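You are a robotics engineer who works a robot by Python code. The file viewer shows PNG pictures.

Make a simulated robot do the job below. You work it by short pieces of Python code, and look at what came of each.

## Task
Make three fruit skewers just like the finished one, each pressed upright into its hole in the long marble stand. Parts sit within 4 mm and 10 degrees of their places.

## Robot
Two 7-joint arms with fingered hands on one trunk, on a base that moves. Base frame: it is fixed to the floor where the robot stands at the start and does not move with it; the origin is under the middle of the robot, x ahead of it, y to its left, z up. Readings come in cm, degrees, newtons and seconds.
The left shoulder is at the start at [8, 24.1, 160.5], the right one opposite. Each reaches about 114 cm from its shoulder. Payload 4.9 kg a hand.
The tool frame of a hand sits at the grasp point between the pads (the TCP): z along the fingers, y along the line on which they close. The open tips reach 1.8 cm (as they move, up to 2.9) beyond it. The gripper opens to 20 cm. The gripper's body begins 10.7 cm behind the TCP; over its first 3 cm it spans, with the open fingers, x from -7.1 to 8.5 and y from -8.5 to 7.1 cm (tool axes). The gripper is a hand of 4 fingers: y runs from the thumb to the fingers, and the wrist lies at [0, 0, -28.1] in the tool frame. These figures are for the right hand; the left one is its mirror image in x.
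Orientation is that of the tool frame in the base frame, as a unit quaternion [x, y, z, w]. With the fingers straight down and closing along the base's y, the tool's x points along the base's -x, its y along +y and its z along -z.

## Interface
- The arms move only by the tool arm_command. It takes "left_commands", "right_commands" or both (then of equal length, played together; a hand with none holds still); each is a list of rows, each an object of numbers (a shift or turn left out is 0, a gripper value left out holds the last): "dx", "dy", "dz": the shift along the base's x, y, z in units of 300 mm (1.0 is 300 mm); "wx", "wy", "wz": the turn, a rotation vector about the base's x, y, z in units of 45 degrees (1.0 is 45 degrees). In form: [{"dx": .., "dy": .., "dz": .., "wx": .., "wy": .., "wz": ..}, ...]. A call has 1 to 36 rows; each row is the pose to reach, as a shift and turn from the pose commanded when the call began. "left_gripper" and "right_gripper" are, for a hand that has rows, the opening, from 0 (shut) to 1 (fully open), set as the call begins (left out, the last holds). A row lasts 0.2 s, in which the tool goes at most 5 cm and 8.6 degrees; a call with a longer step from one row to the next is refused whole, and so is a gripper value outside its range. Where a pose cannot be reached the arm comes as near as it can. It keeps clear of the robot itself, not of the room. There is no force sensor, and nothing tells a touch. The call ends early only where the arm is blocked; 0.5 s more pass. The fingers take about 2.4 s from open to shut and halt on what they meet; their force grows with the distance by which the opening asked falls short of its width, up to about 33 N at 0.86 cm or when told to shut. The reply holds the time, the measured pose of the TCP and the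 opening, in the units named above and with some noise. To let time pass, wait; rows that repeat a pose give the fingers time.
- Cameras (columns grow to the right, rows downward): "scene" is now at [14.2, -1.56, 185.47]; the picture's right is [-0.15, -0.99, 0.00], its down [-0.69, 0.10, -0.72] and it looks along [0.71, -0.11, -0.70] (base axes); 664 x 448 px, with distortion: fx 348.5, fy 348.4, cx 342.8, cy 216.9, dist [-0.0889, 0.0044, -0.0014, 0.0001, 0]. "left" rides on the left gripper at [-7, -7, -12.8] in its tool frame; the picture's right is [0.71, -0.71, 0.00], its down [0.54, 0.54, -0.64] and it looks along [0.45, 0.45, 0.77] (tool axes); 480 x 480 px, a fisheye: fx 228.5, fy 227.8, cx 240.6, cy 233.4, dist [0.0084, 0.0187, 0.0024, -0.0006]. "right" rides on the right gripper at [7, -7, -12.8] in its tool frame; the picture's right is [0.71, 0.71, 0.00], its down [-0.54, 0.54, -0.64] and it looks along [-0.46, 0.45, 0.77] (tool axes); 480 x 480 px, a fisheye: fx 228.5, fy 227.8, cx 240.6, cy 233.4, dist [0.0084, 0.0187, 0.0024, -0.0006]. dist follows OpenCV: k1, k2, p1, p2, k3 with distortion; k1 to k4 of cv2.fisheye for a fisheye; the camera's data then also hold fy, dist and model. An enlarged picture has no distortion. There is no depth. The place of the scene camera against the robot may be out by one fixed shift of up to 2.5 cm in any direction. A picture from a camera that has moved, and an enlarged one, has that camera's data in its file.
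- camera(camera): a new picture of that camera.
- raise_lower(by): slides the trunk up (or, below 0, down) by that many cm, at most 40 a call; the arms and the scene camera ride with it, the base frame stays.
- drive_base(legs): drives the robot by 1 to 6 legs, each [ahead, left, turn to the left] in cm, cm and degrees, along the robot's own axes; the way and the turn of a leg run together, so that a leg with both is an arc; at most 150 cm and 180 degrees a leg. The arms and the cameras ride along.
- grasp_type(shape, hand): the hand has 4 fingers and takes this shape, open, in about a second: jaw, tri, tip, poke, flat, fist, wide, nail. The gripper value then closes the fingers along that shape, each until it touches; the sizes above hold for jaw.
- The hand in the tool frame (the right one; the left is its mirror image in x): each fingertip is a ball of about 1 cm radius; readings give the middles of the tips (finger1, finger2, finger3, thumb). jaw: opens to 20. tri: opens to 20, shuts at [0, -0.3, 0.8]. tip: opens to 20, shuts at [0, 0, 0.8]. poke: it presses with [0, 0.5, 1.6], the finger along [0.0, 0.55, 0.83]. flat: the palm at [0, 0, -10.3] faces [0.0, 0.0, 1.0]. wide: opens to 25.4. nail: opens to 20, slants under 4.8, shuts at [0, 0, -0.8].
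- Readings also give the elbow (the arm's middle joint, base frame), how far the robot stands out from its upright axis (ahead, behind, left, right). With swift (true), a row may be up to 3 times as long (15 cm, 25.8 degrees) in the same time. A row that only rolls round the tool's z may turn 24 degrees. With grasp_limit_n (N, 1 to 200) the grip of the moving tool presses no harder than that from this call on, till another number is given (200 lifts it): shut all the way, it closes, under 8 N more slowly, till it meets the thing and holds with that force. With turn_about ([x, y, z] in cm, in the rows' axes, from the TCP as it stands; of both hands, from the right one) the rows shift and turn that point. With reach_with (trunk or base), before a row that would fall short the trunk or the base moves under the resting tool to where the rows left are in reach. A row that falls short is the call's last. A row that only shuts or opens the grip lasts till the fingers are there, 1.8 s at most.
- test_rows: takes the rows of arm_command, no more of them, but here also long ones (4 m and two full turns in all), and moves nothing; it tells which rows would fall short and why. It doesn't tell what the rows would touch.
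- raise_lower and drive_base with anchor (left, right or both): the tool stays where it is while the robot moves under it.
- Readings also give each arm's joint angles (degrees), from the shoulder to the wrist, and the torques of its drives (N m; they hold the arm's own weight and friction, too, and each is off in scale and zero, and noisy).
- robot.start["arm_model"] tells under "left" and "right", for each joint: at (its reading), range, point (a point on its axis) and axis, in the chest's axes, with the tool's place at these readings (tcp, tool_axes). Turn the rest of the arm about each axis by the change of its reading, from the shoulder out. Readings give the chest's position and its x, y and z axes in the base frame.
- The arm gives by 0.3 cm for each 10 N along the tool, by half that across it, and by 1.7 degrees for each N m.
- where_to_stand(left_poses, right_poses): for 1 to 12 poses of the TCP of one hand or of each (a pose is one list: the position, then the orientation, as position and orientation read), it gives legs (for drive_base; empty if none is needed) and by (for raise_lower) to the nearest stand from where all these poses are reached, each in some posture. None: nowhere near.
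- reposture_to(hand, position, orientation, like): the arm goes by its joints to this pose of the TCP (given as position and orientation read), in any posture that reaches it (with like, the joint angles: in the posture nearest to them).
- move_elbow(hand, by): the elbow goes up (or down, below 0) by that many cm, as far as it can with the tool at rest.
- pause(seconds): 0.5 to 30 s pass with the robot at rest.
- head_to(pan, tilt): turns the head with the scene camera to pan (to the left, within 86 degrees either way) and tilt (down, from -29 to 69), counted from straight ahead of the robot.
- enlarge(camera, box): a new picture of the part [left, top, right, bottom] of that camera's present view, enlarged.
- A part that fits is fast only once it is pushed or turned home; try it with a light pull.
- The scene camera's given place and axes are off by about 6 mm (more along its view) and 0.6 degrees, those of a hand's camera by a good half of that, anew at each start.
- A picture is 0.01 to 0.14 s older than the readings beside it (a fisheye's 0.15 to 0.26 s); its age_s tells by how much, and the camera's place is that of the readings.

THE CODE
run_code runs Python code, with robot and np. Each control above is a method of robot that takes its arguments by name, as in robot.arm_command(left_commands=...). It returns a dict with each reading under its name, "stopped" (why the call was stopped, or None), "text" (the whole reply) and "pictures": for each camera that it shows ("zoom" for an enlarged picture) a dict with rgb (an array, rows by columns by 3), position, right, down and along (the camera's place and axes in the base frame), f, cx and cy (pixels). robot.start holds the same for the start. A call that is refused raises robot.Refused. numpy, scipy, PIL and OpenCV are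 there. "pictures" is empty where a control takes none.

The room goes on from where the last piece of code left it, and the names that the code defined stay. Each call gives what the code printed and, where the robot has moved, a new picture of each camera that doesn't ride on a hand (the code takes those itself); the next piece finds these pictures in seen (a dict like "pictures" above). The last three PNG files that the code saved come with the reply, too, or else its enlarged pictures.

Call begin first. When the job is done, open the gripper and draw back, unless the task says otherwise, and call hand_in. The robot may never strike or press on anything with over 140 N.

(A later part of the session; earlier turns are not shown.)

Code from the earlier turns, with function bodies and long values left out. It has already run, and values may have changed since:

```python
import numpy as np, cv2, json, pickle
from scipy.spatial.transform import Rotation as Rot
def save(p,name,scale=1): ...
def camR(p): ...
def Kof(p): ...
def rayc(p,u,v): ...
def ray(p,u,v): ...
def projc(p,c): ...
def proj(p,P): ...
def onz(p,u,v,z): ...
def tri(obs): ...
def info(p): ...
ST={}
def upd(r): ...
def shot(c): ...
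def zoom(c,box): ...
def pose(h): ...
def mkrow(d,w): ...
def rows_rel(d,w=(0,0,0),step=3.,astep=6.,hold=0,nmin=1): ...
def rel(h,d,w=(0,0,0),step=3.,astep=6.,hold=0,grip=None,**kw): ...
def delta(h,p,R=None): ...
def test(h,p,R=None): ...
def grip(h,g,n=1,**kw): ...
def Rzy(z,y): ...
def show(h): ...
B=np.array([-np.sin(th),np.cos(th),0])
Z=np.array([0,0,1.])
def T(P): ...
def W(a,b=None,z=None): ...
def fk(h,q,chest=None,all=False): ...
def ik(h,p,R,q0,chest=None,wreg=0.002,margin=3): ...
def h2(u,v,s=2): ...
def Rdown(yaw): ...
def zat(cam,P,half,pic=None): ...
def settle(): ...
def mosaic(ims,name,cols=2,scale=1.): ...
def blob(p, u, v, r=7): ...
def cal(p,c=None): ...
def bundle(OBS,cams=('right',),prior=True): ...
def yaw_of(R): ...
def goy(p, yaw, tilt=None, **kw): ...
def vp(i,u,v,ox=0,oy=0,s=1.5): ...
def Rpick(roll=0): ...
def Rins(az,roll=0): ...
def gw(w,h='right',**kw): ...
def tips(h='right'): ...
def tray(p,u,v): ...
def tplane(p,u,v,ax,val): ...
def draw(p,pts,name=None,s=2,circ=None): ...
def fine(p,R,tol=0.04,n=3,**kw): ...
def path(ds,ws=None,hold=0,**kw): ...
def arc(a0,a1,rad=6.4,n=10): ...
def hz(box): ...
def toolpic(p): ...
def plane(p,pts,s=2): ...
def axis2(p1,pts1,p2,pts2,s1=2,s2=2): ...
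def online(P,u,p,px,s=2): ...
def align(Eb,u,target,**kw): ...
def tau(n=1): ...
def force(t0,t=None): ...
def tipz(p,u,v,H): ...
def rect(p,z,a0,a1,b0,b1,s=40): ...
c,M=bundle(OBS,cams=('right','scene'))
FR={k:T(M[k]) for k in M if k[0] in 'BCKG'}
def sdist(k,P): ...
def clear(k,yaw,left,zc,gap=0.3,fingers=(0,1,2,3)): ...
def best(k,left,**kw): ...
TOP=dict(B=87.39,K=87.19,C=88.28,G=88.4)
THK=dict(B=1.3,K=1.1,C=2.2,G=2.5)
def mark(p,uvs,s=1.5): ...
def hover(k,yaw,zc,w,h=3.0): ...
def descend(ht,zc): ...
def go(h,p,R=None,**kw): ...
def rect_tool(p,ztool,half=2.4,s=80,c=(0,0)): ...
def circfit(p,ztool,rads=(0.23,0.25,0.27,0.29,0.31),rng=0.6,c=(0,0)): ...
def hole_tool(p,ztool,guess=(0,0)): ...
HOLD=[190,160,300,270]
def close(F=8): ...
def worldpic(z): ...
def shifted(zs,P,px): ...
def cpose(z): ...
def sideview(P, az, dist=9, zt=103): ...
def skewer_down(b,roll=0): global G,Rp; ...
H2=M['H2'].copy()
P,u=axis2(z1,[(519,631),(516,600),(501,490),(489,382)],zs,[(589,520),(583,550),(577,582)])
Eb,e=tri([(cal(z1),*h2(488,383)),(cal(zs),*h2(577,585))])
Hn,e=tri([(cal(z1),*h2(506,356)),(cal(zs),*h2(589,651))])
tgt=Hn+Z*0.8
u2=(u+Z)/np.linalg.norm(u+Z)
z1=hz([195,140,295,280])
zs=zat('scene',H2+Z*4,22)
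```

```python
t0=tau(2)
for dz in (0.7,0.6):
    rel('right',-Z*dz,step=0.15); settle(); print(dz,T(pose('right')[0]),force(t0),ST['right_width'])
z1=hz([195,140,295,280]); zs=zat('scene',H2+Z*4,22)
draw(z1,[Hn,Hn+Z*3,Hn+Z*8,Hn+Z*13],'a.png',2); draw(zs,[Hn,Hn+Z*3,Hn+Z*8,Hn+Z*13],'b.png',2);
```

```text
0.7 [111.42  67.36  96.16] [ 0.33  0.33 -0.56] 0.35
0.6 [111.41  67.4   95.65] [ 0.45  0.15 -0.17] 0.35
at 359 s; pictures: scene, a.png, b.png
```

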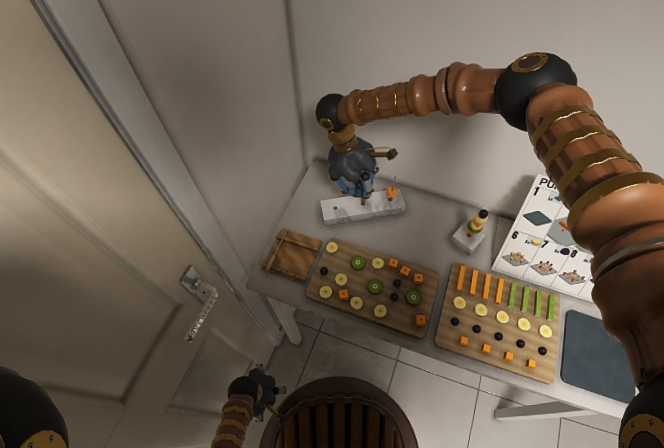

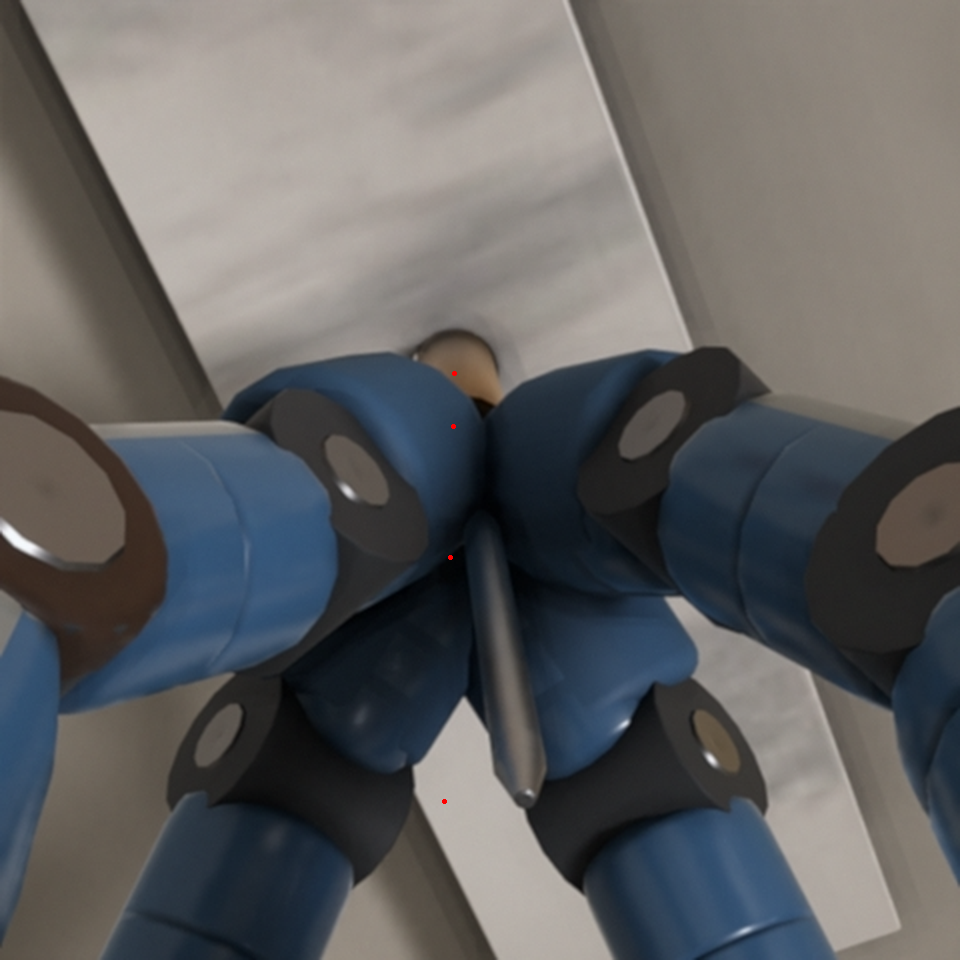

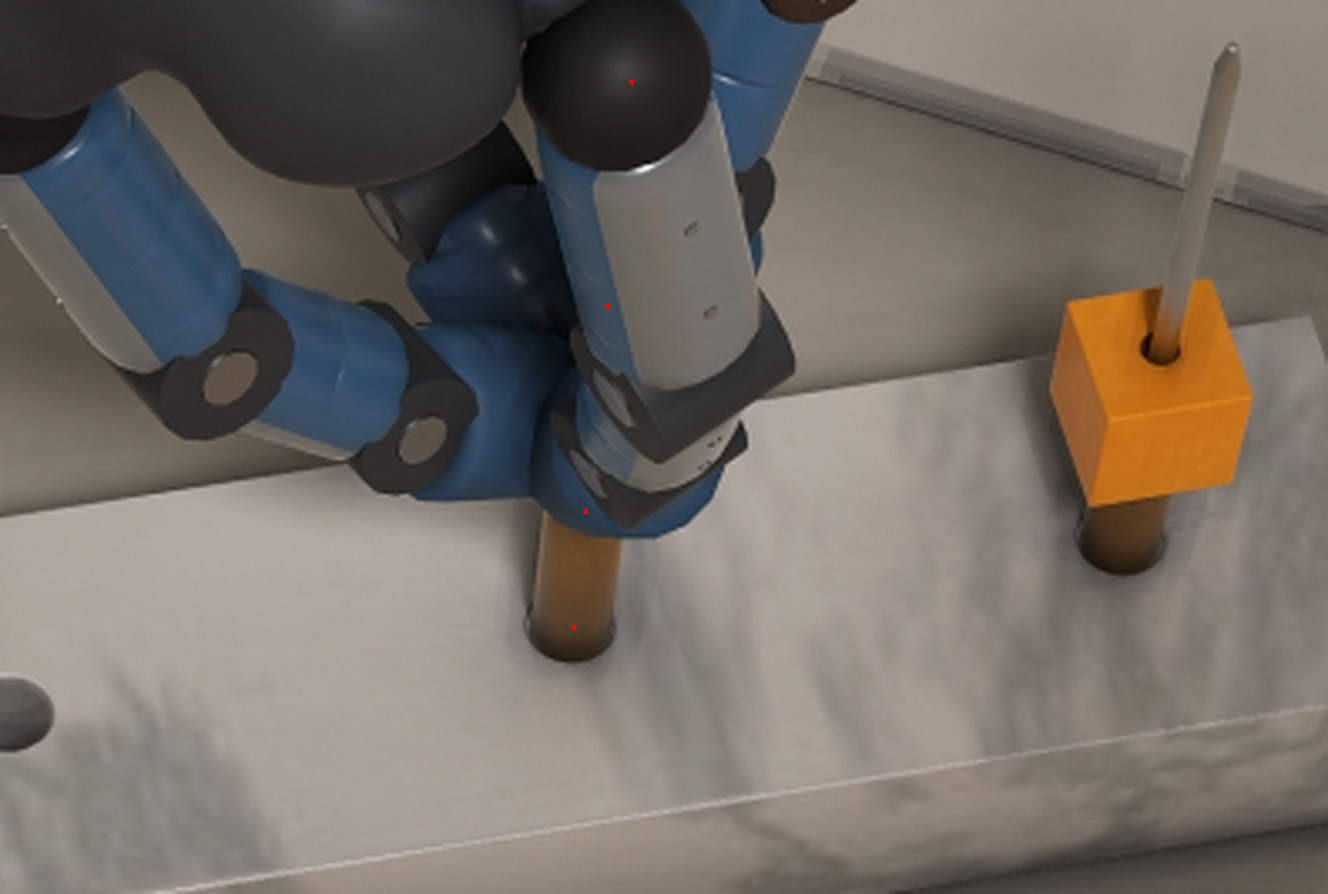

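```python
cr=camR(z1)[:,0].copy(); cr[2]=0; cr/=np.linalg.norm(cr)
rel('right',-cr*0.33-Z*0.4,step=0.12); settle(); print(T(pose('right')[0]),force(t0))
rel('right',-Z*0.8,step=0.15); settle(); print(T(pose('right')[0]),force(t0))
ims=[hz([195,140,295,300])]
for i in range(8):
    rel('right',-Z*0.3,step=0.15); settle(); F=force(t0); print(i,T(pose('right')[0]),'F',F,ST['right_width'])
    if F[2]>12: break
ims.append(hz([195,140,295,300])); mosaic(ims,'a.png',2,1.5); zs=zat('scene',H2+Z*4,22); save(zs,'b.png',1.5)
```

```text
[111.62  67.41  95.35] [-0.26  0.3  -0.29]
[111.73  67.61  94.46] [0.02 0.29 0.09]
0 [111.63  67.47  94.05] F [-0.5   0.38  1.51] 0.35
1 [111.65  67.5   94.14] F [-1.38  0.14  4.3 ] 0.37
2 [111.57  67.54  93.82] F [-1.54  0.22  5.62] 0.36
3 [111.47  67.47  93.62] F [-2.99 -1.23 10.37] 0.36
4 [111.7   67.51  93.37] F [-2.8  -1.58 10.57] 0.36
5 [111.57  67.45  93.04] F [-2.3  -1.41 10.14] 0.37
6 [111.6   67.61  92.68] F [-2.12 -1.61 10.4 ] 0.37
7 [111.64  67.62  92.32] F [-3.73 -1.9  12.89] 0.37
at 373 s; pictures: scene, a.png, b.png
```

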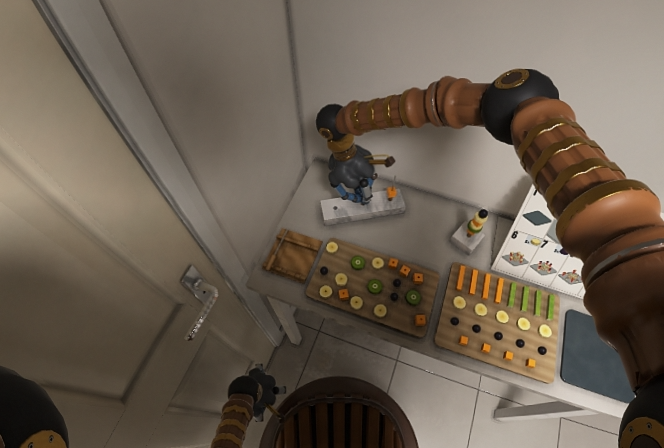

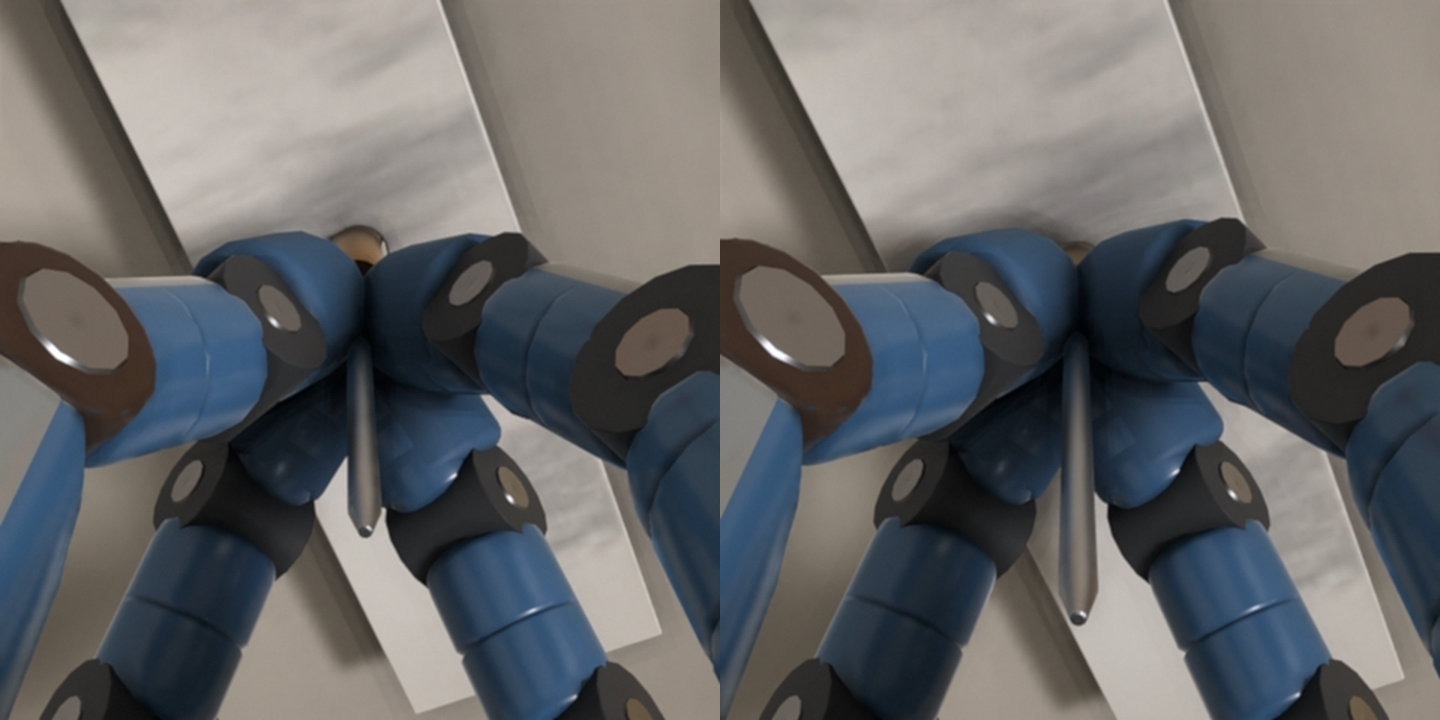

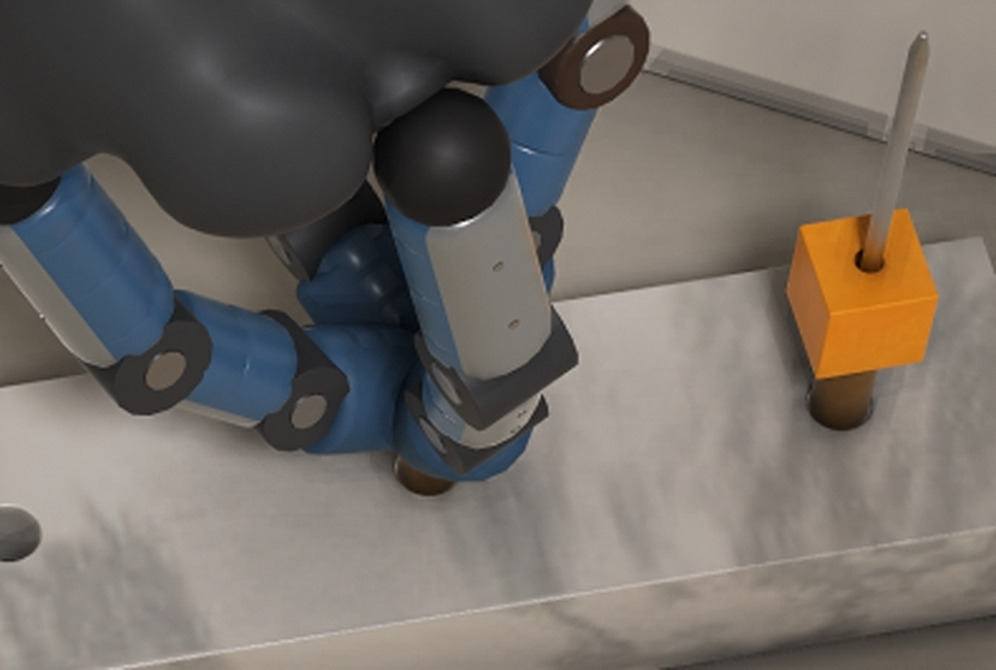

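```python
n=0
for i in range(4):
    rel('right',-Z*0.2,step=0.1); settle(); F=force(t0); n+=1; print(i,T(pose('right')[0]),'F',F)
    if F[2]>19: break
rel('right',Z*(0.2*n+0.55),step=0.2); settle(); print(T(pose('right')[0]),'F',force(t0)); ims=[hz([195,140,295,300])]; up=0
for i in range(5):
    rel('right',Z*0.15,step=0.1); settle(); F=force(t0); up+=0.15; print(i,T(pose('right')[0]),'F',F)
    if F[2]<-3.5: break
ims.append(hz([195,140,295,300])); mosaic(ims,'a.png',2,1.5)
rel('right',-Z*(up+0.1),step=0.15); settle(); print(T(pose('right')[0]),'F',force(t0))
```

```text
0 [111.63  67.62  92.33] F [-4.45 -1.41 13.35]
1 [111.64  67.67  92.29] F [-4.7  -3.59 18.35]
2 [111.65  67.7   92.3 ] F [-5.73 -3.48 21.56]
[111.65  67.47  92.57] F [ 0.9   0.73 -1.6 ]
0 [111.74  67.54  92.67] F [ 0.68 -0.37 -0.57]
1 [111.7   67.39  92.66] F [ 3.17 -0.26 -1.64]
2 [111.71  67.42  92.92] F [ 1.71 -1.38 -3.14]
3 [111.63  67.65  93.13] F [-0.04  0.25  0.12]
4 [111.68  67.66  93.25] F [0.09 0.1  0.28]
[111.76  67.54  92.73] F [-1.07 -2.12  6.31]
at 387 s; pictures: scene, a.png
```

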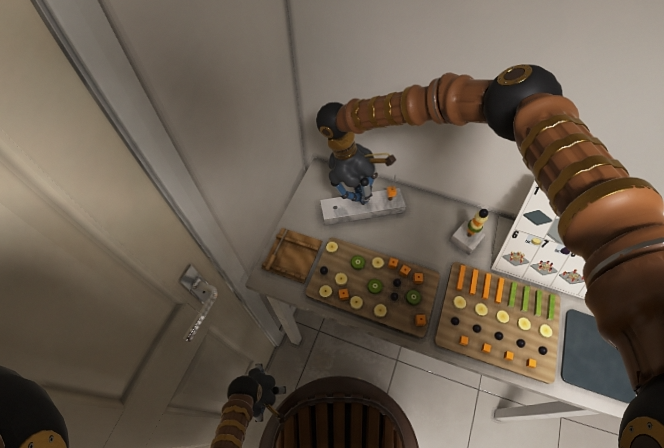

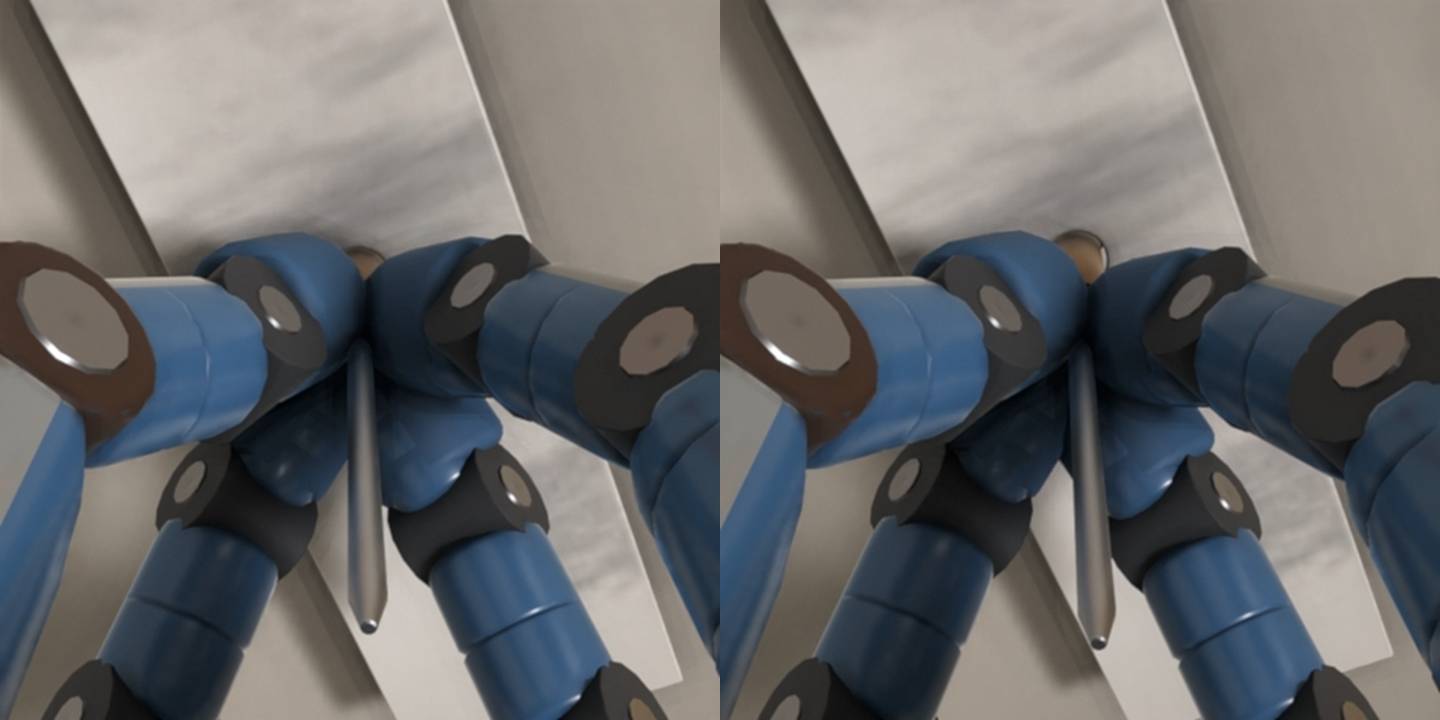

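```python
n=0
for i in range(8):
    rel('right',-Z*0.2,step=0.1); settle(); F=force(t0); n+=1; print(i,T(pose('right')[0]),'F',F)
    if F[2]>19: break
rel('right',Z*0.65,step=0.2); settle(); print(T(pose('right')[0]),'F',force(t0))
gw(4.5); rel('right',Z*12.5,step=2)
go('right',W(104,62,105),Rdown(20),grip=0.6,astep=8)
va=sideview(H2,31,9,104); 
go('right',W(95,47,104),Rdown(0),astep=8); settle()
zs=zat('scene',H2+Z*6,30); save(va,'a.png',2); draw(zs,[H2,H2+Z*2.5,H2+Z*11.7],'b.png');
```

```text
0 [111.71  67.47  92.58] F [-1.71 -1.77  8.11]
1 [111.69  67.51  92.55] F [-2.19 -3.61 11.92]
2 [111.69  67.49  92.53] F [-2.96 -3.24 16.62]
3 [111.66  67.67  92.49] F [-3.74 -5.63 18.97]
4 [111.63  67.65  92.47] F [-2.81 -4.71 22.41]
[111.64  67.66  92.49] F [-1.74 -3.8  10.54]
at 404 s; pictures: scene, a.png, b.png
```

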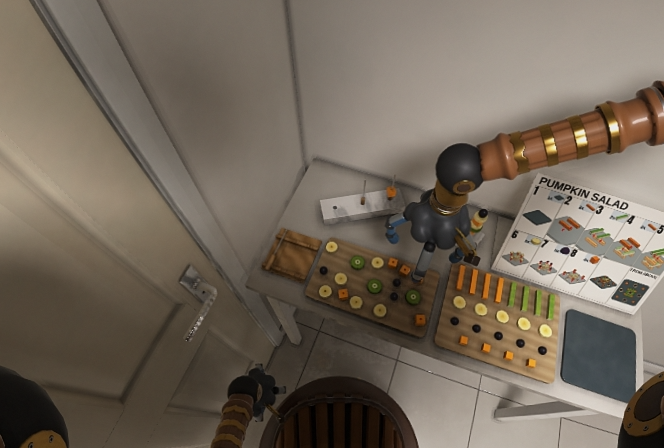

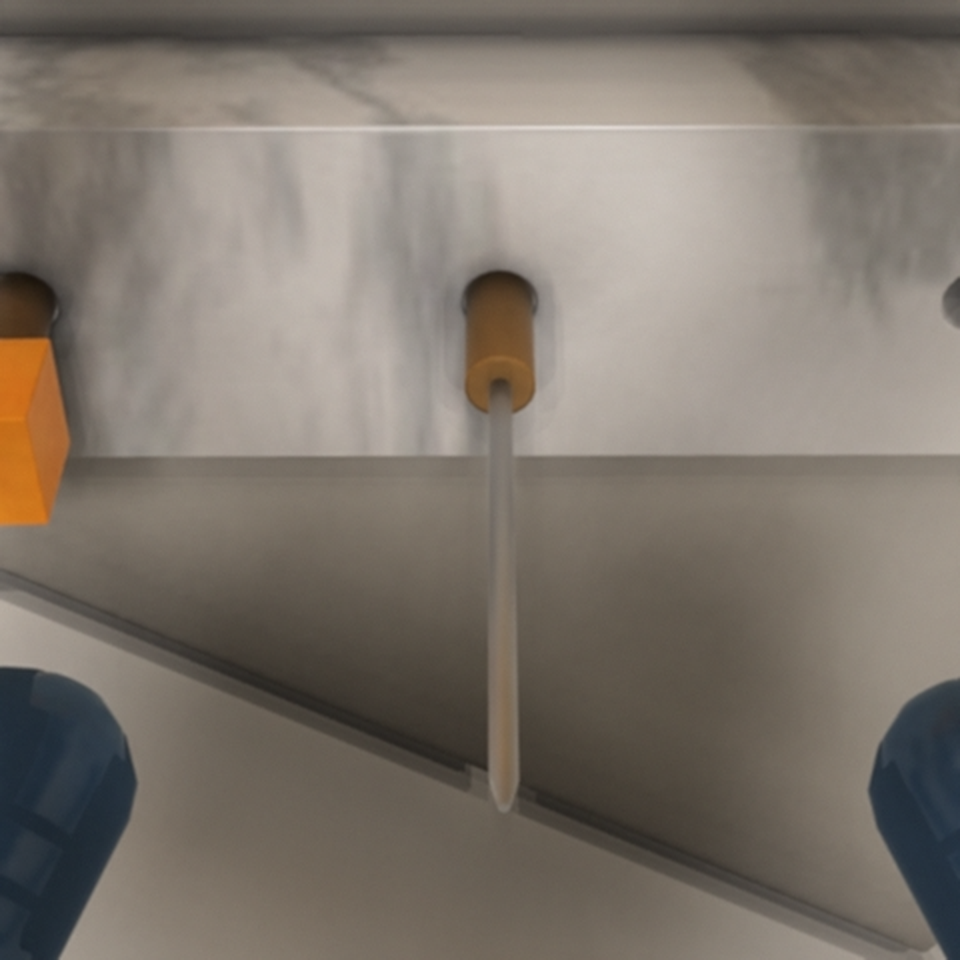

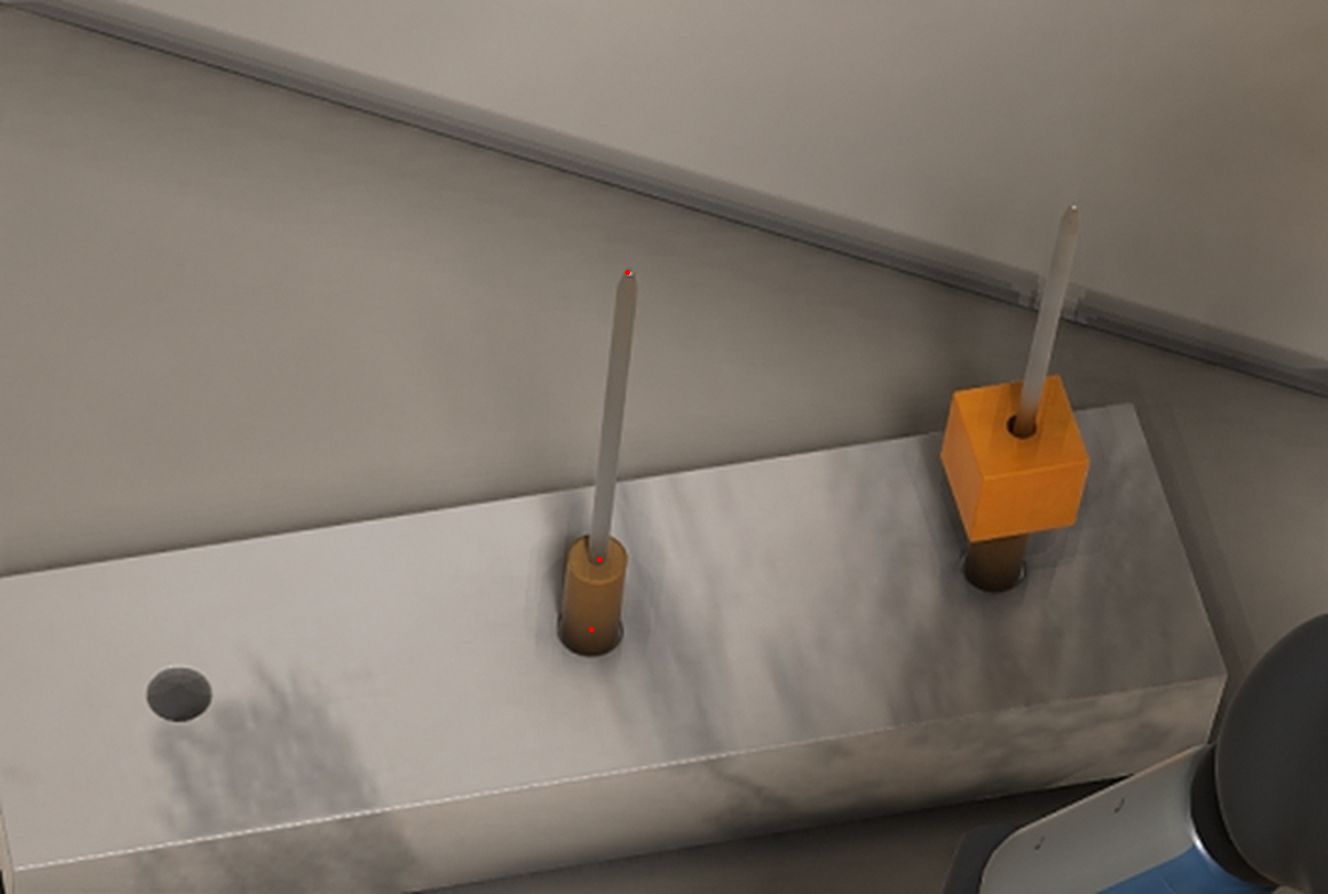

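```python
HP={3:W(116.15,59.4,0),2:W(111.8,66.62,0),1:W(107.45,73.9,0)}; ZTIP=99.85
HELD={}
def hover(k,yaw,zc,w,h=3.0):
    p0=pose('right')[0]; tgt=W(*FR[k][:2],zc+0.8+h)
    if np.linalg.norm((tgt-p0)[:2])>3:
        if T(p0)[0]>101: goy(W(97,np.clip(T(p0)[1],52,68),max(p0[2],104)),(yaw_of(pose('right')[1])+yaw)/2,grip=w/20.)
        goy(np.r_[tgt[:2],96],yaw,grip=w/20.)
    goy(tgt,yaw,grip=w/20.,step=2); settle()
    z=hz([190,140,300,250]); p,R=pose('right'); p=(p+cpose(z)[0])/2; zt=p[2]-TOP[k[0]]; z['p']=p
    if k[0]=='G': return z,None
    g=R.inv().apply(W(*FR[k][:2],TOP[k[0]])-p)
    ht,b=hole_tool(z,zt,g[:2]); print('hover',k,T(p),'hole in tool',ht,'expected',g,'w',ST['right_width'])
    z['mark']=mark(z,[(b,'red'),(proj(toolpic(z),[0,0,zt]),'cyan')],1)
    return z,ht
def descend(z,ht,zc):
    p=z['p']; R=pose('right')[1]; d=R.apply(np.r_[ht[:2],0]); d[2]=0; t0=tau(); dz=zc+0.8-p[2]
    path([d*min(1,i/2)+Z*dz*i/6 for i in range(1,7)]); settle(); F=force(t0); print('down',T(pose('right')[0]),'F',F); return F
def take(k,F=8):
    close(F); z1=hz(HOLD); zt=(pose('right')[0][2]+cpose(z1)[0][2])/2-TOP[k[0]]
    rel('right',Z*3,step=0.7); settle(); z2=hz(HOLD); HELD.update(k=k,ztop=zt,zbot=zt+THK[k[0]])
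    if k[0]!='G':
        ht,b=hole_tool(z2,zt); HELD['ht']=ht; print('held',k,'ztop',round(zt,2),'hole',hole_tool(z1,zt)[0],'->',ht,'w',ST['right_width']); return mark(z2,[(b,'cyan')],1)
    return z2['rgb']
TBOX=[200,125,290,235]
def over(n,yaw,zh=106.2):
    global ZH,ZS
    p0=T(pose('right')[0]); y0=yaw_of(pose('right')[1]); tb=T(HP[n])
    goy(W(max(p0[0],93),(p0[1]+tb[1])/2,101),(2*y0+yaw)/3); goy(W(tb[0]-9,tb[1]-2,zh+1.5),(y0+3*yaw)/4)
    goy(HP[n]+Z*(zh+2),yaw,step=2.5); settle(); go('right',HP[n]+Z*zh,Rdown(yaw),step=0.7); settle()
    ZH=hz(TBOX); ZH['n']=n; p=(pose('right')[0]+cpose(ZH)[0])/2; R=cpose(ZH)[1]; ZH['tcp']=(p,R)
    wp=worldpic(ZH); m=[(proj(wp,HP[n]+Z*ZTIP),'red')]
    if HELD['k'][0]!='G':
        ht,b=hole_tool(ZH,HELD['ztop']); print('hole now',ht); HELD['ht']=ht; m.append((b,'cyan'))
    ZS=zat('scene',HP[n]+Z*101,18); save(mark(ZH,m,2),'b.png'); save(ZS,'c.png',1.5)
    print('over',n,T(p),'tilt',np.degrees((R*Rdown(yaw).inv()).as_rotvec()),'expected tip px',(m[0][0]+.5)*2-.5)
def pick(k,yaw,zc,w,F=8):
    z,ht=hover(k,yaw,zc,w); assert np.linalg.norm(ht[:2])<0.45
    Fz=descend(z,ht,zc); z0=hz(HOLD); im=take(k,F); mosaic([z['mark'],z0,im],'a.png',3,1)
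pick('C3',20,87.7,2.9); over(2,31)
```

```text
hover C3 [83.56 41.9  91.37] hole in tool [ 0.02 -0.04  3.09] expected [ 0.03 -0.01  3.09] w 2.84
down [83.41 41.82 88.4 ] F [-0.21 -0.01 -0.6 ]
closed 1.79 [[1.89, -0.02, 0.77], [-0.02, 1.75, 0.82], [-1.73, 0.03, 0.78], [0.02, -1.95, 0.83]]
held C3 ztop 0.18 hole [ 0.06 -0.04  0.18] -> [ 0.06 -0.04  0.18] w 1.79
hole now [-0.58 -0.57  0.18]
over 2 [111.74  66.82 106.03] tilt [ 0.04 -0.11  0.08] expected tip px [457.74 536.54]
at 420 s; pictures: scene, a.png, b.png, c.png
```

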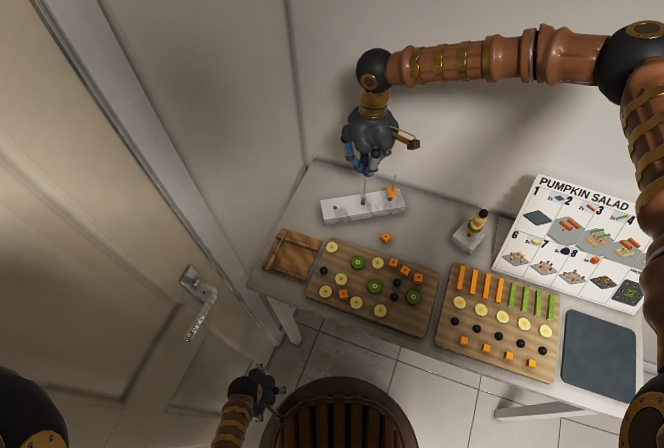

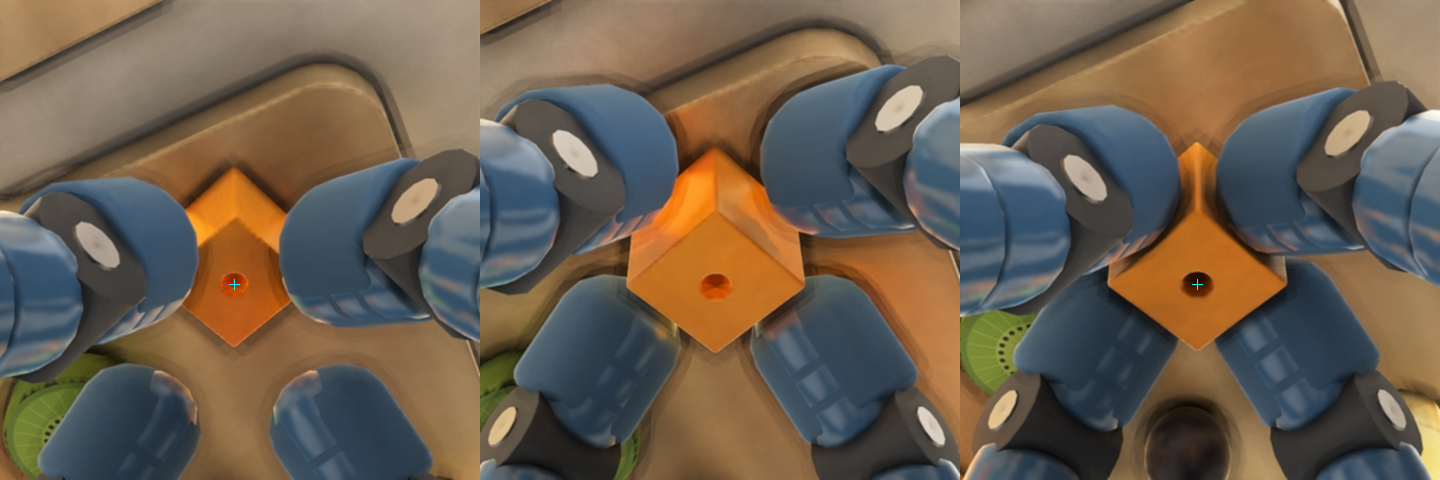

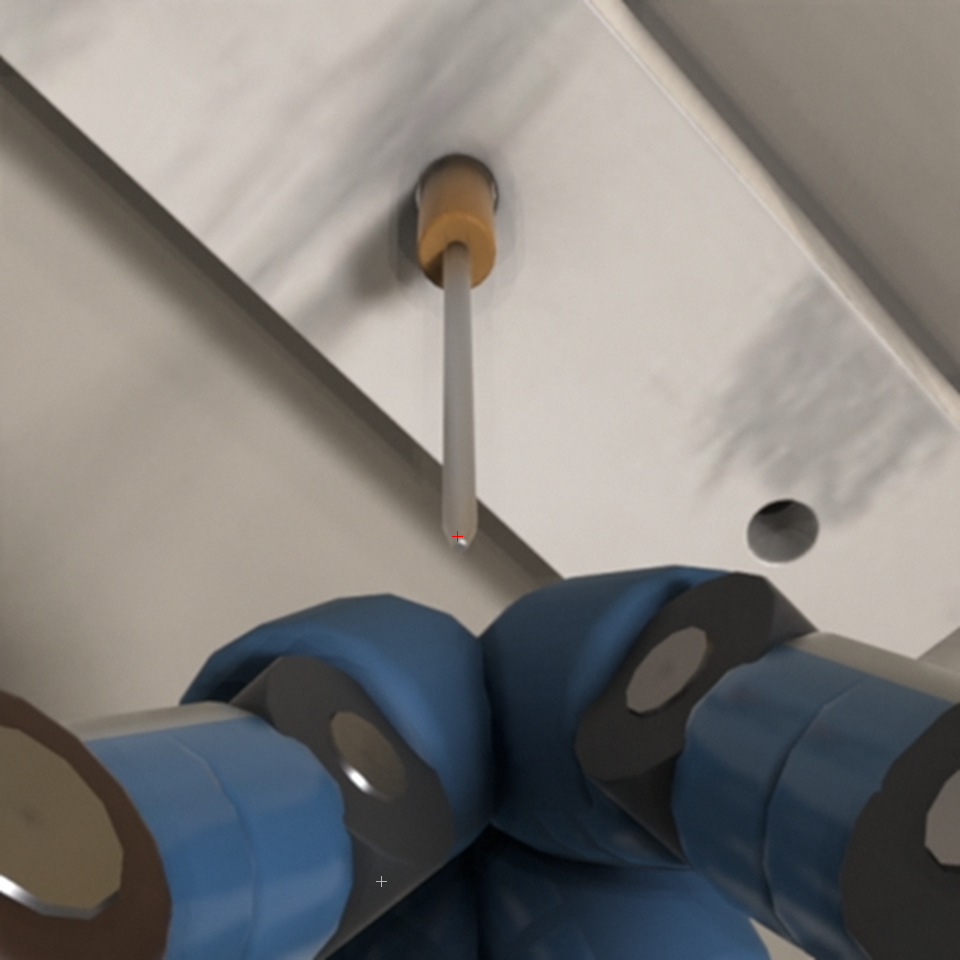

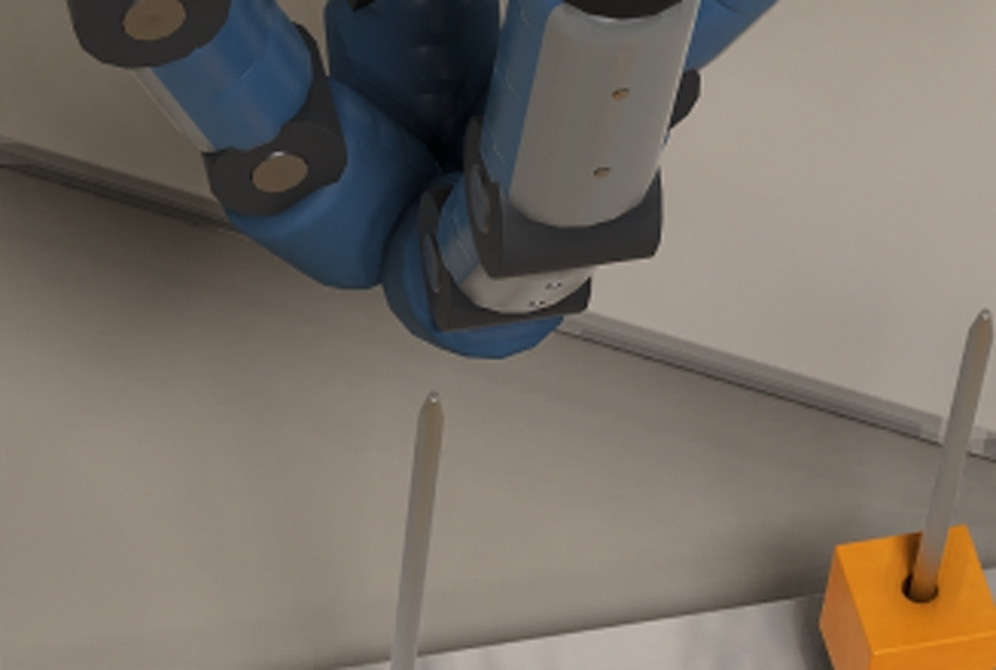

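```python
print(ST['right_width'],ST['right_fingertips'])
zsb2=zat('scene',W(94,58,87),56); save(zsb2,'a.png',2)
zc=zoom('scene',[366,223,406,253]); zc['cam']='scene'; save(zc,'b.png',1.5)
print(T(onz(cal(zc),332,223,86)))
```

```text
0.01 [[1.09, 0.03, 1.01], [-0.06, 0.97, 1.01], [-1.07, 0.1, 1.01], [0.01, -0.97, 0.99]]
[104.1   56.84  86.  ]
at 420 s; pictures: a.png, b.png
```

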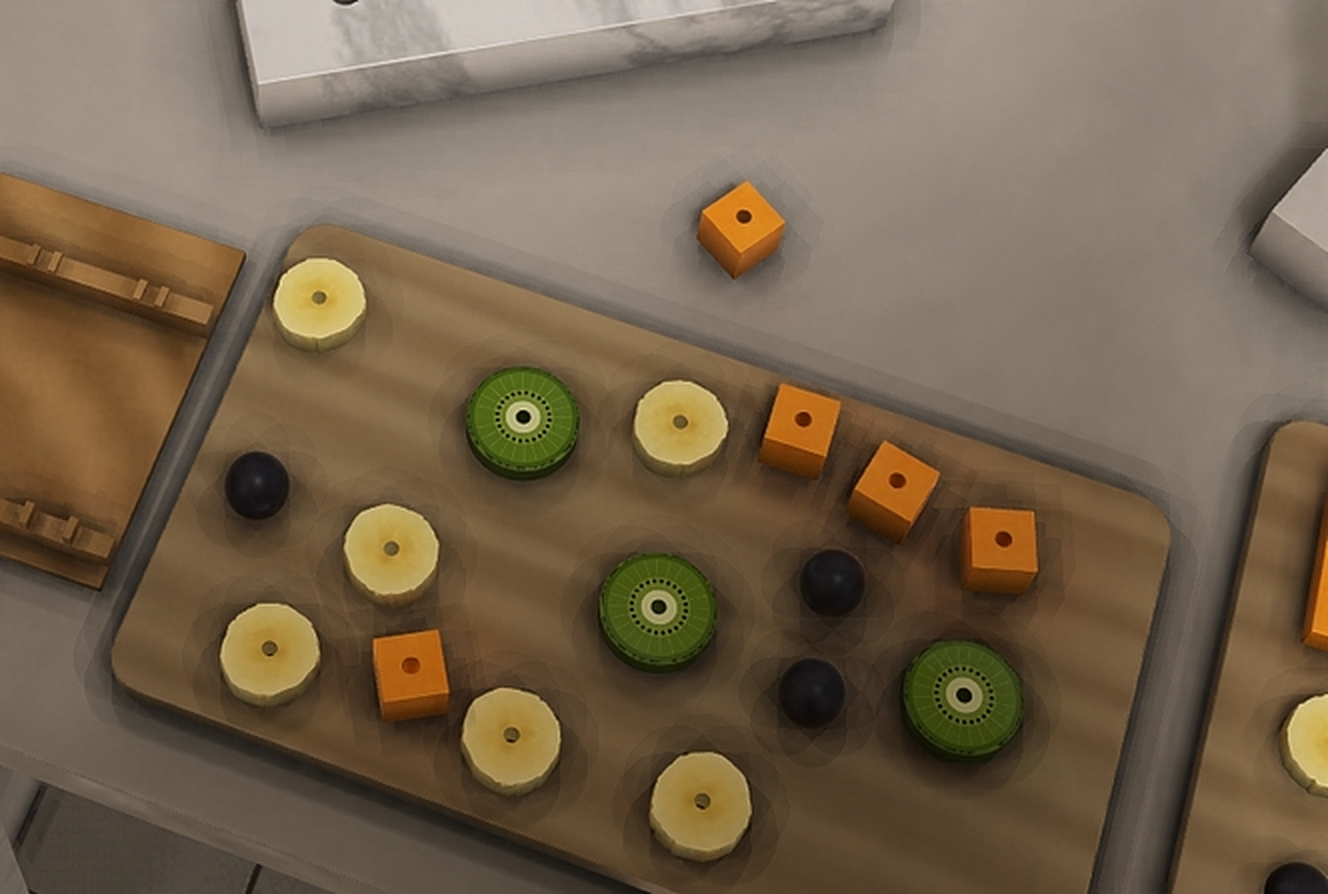

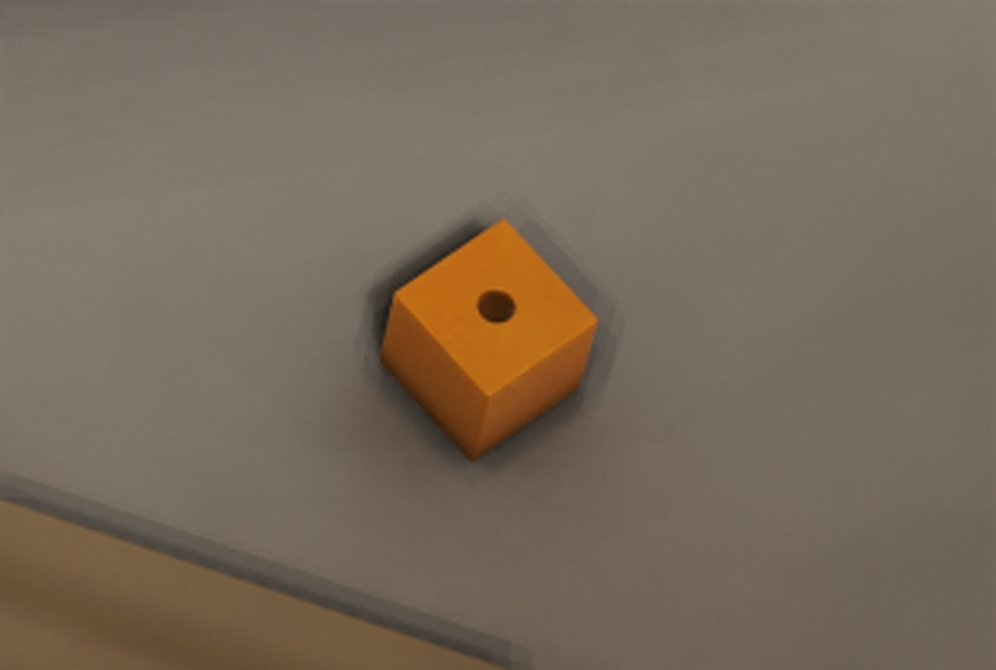

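```python
q=cal(zc); cs=[T(onz(q,*h2(u,v,1.5),87.2)) for u,v in [(503,219),(597,321),(489,395),(395,293)]]; cs=np.array(cs); print(cs.mean(0))
ys=[np.degrees(np.arctan2(*(cs[(i+1)%4]-cs[i])[1::-1]))%90 for i in range(4)]; print(ys)
FR['C3']=cs.mean(0); yC=np.mean(ys); yC=yC-90 if yC>70 else yC
TOP['C']=87.2
goy(W(104,57,106),yC,grip=3.0/20); 
z,ht=hover('C3',yC,86.6,3.0); assert np.linalg.norm(ht[:2])<0.45
descend(z,ht,86.6); close(8); rel('right',Z*0.5,step=0.25); settle()
zt=0.2
def chk(tag):
    z=hz(HOLD); print(tag,hole_tool(z,zt)[0],ST['right_width'],ST['right_fingertips']); return z
ims=[chk('lift')]
for i in range(3): upd(robot.pause(seconds=3)); chk('wait')
for st in (0.7,1.5,3.0):
    rel('right',-B*6,step=st); rel('right',B*6,step=st); settle(); ims.append(chk(st))
mosaic(ims,'a.png',4,0.8)
```

```text
[103.88  56.95  87.2 ]
[np.float64(56.64542811422561), np.float64(56.57874077360097), np.float64(57.15129265365819), np.float64(56.97469134760622)]
hover C3 [103.67  56.72  90.41] hole in tool [-0.27 -0.15  3.21] expected [-0.33 -0.04  3.21] w 2.83
down [103.89  56.95  87.4 ] F [ 0.01 -0.11  0.22]
closed 1.51 [[1.73, 0.01, 0.81], [0.06, 1.92, 0.9], [-1.96, -0.01, 0.96], [0.02, -1.83, 0.97]]
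lift [ 0.06 -0.07  0.2 ] 1.5 [[1.73, 0.01, 0.81], [0.06, 1.92, 0.9], [-1.96, -0.01, 0.96], [0.02, -1.83, 0.97]]
wait [ 0.07 -0.07  0.2 ] 1.5 [[1.73, 0.01, 0.81], [0.06, 1.92, 0.9], [-1.96, -0.01, 0.96], [0.02, -1.83, 0.97]]
wait [ 0.08 -0.04  0.2 ] 1.51 [[1.89, -0.06, 0.63], [0.06, 1.92, 0.9], [-1.92, 0.0, 0.72], [0.01, -1.8, 0.83]]
wait [ 0.08 -0.07  0.2 ] 1.56 [[1.85, 0.01, 0.82], [0.05, 1.85, 0.91], [-1.85, -0.01, 0.86], [0.01, -1.8, 0.83]]
0.7 [ 0.11 -0.1   0.2 ] 1.53 [[1.85, 0.01, 0.82], [0.05, 1.85, 0.91], [-1.89, -0.01, 0.75], [0.03, -1.79, 0.86]]
1.5 [ 0.11 -0.1   0.2 ] 1.55 [[1.85, 0.01, 0.82], [0.05, 1.85, 0.91], [-1.89, -0.01, 0.75], [0.03, -1.79, 0.86]]
3.0 [ 0.1 -0.1  0.2] 1.55 [[1.85, 0.01, 0.82], [0.05, 1.85, 0.91], [-1.89, -0.01, 0.75], [0.03, -1.79, 0.86]]
at 449 s; pictures: scene, a.png
```

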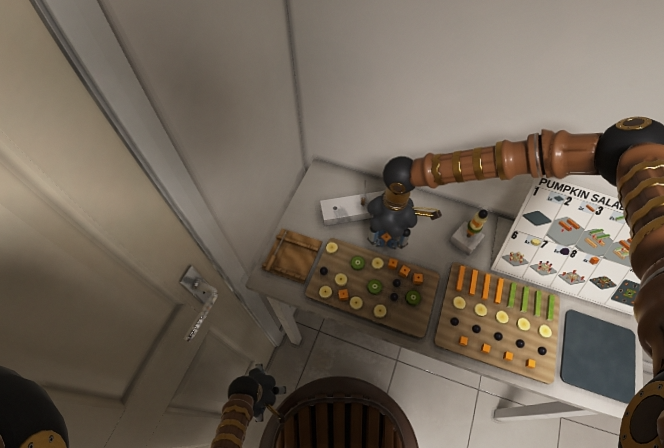

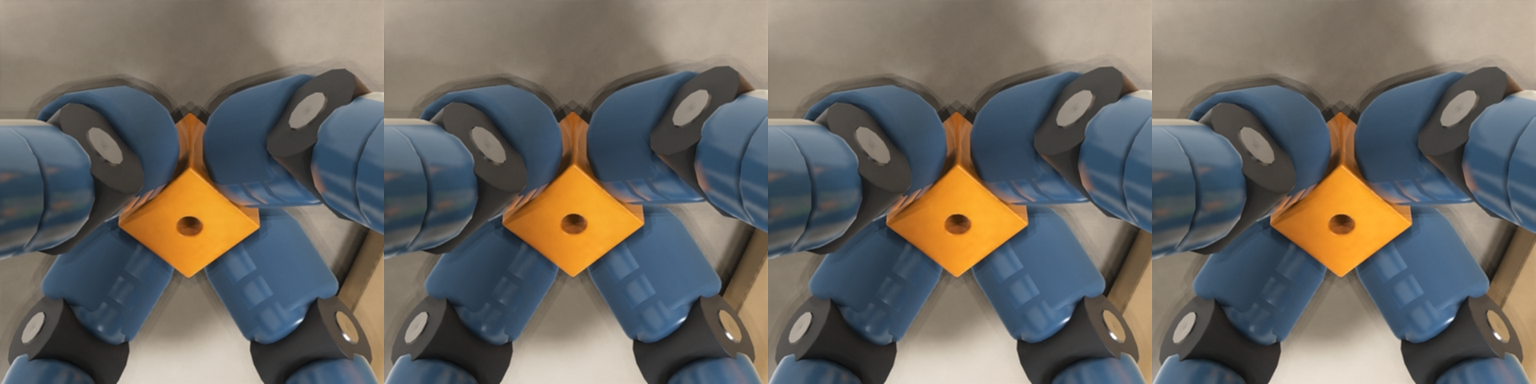

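```python
rel('right',-Z*0.45,step=0.15); gw(2.9,grasp_limit_n=200)
t0=tau(2); rel('right',-Z*0.4,step=0.2); settle(); print(T(pose('right')[0]),force(t0))
gw(1.85); settle(); print(ST['right_width'],ST['right_fingertips'])
zt=(pose('right')[0][2]+cpose(hz(HOLD))[0][2])/2-87.2; print(zt); chk('closed')
rel('right',Z*0.5,step=0.25); settle()
ims=[chk('lift')]
for i in range(3): upd(robot.pause(seconds=3)); chk('wait')
for st in (1.5,3.0):
    rel('right',-B*6,step=st); rel('right',B*6,step=st); settle(); ims.append(chk(st))
rel('right',(0,0,0),Z*np.radians(-26),astep=8); settle(); ims.append(chk('turn'))
mosaic(ims,'a.png',4,0.8)
```

```text
[103.78  56.94  86.99] [ 0.28 -0.02 -0.35]
2.06 [[1.8, -0.01, 0.67], [-0.02, 1.92, 0.71], [-1.75, 0.06, 0.7], [0.02, -1.74, 0.69]]
-0.164349690698387
closed [ 0.08 -0.03 -0.16] 2.06 [[1.8, -0.01, 0.67], [-0.02, 1.92, 0.71], [-1.75, 0.06, 0.7], [0.02, -1.74, 0.69]]
lift [ 0.08 -0.02 -0.16] 2.06 [[1.8, -0.01, 0.67], [-0.02, 1.92, 0.71], [-1.75, 0.06, 0.7], [0.02, -1.74, 0.69]]
wait [ 0.08 -0.02 -0.16] 2.06 [[1.8, -0.01, 0.67], [-0.02, 1.92, 0.71], [-1.75, 0.06, 0.7], [0.02, -1.74, 0.69]]
wait [ 0.08 -0.02 -0.16] 2.06 [[1.8, -0.01, 0.67], [-0.02, 1.92, 0.71], [-1.75, 0.06, 0.7], [0.02, -1.74, 0.69]]
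wait [ 0.1  -0.02 -0.16] 2.06 [[1.92, -0.1, 0.78], [-0.02, 1.92, 0.71], [-1.75, 0.06, 0.7], [0.02, -1.74, 0.69]]
1.5 [ 0.07  0.01 -0.16] 2.05 [[1.79, 0.04, 0.74], [-0.02, 1.92, 0.71], [-1.75, 0.06, 0.7], [0.02, -1.74, 0.69]]
3.0 [ 0.07  0.02 -0.16] 2.06 [[1.79, 0.04, 0.74], [-0.02, 1.92, 0.71], [-1.75, 0.06, 0.7], [0.02, -1.74, 0.69]]
turn [ 0.07  0.02 -0.16] 2.06 [[1.79, 0.04, 0.74], [-0.02, 1.92, 0.71], [-1.75, 0.06, 0.7], [0.02, -1.74, 0.69]]
at 473 s; pictures: scene, a.png
```

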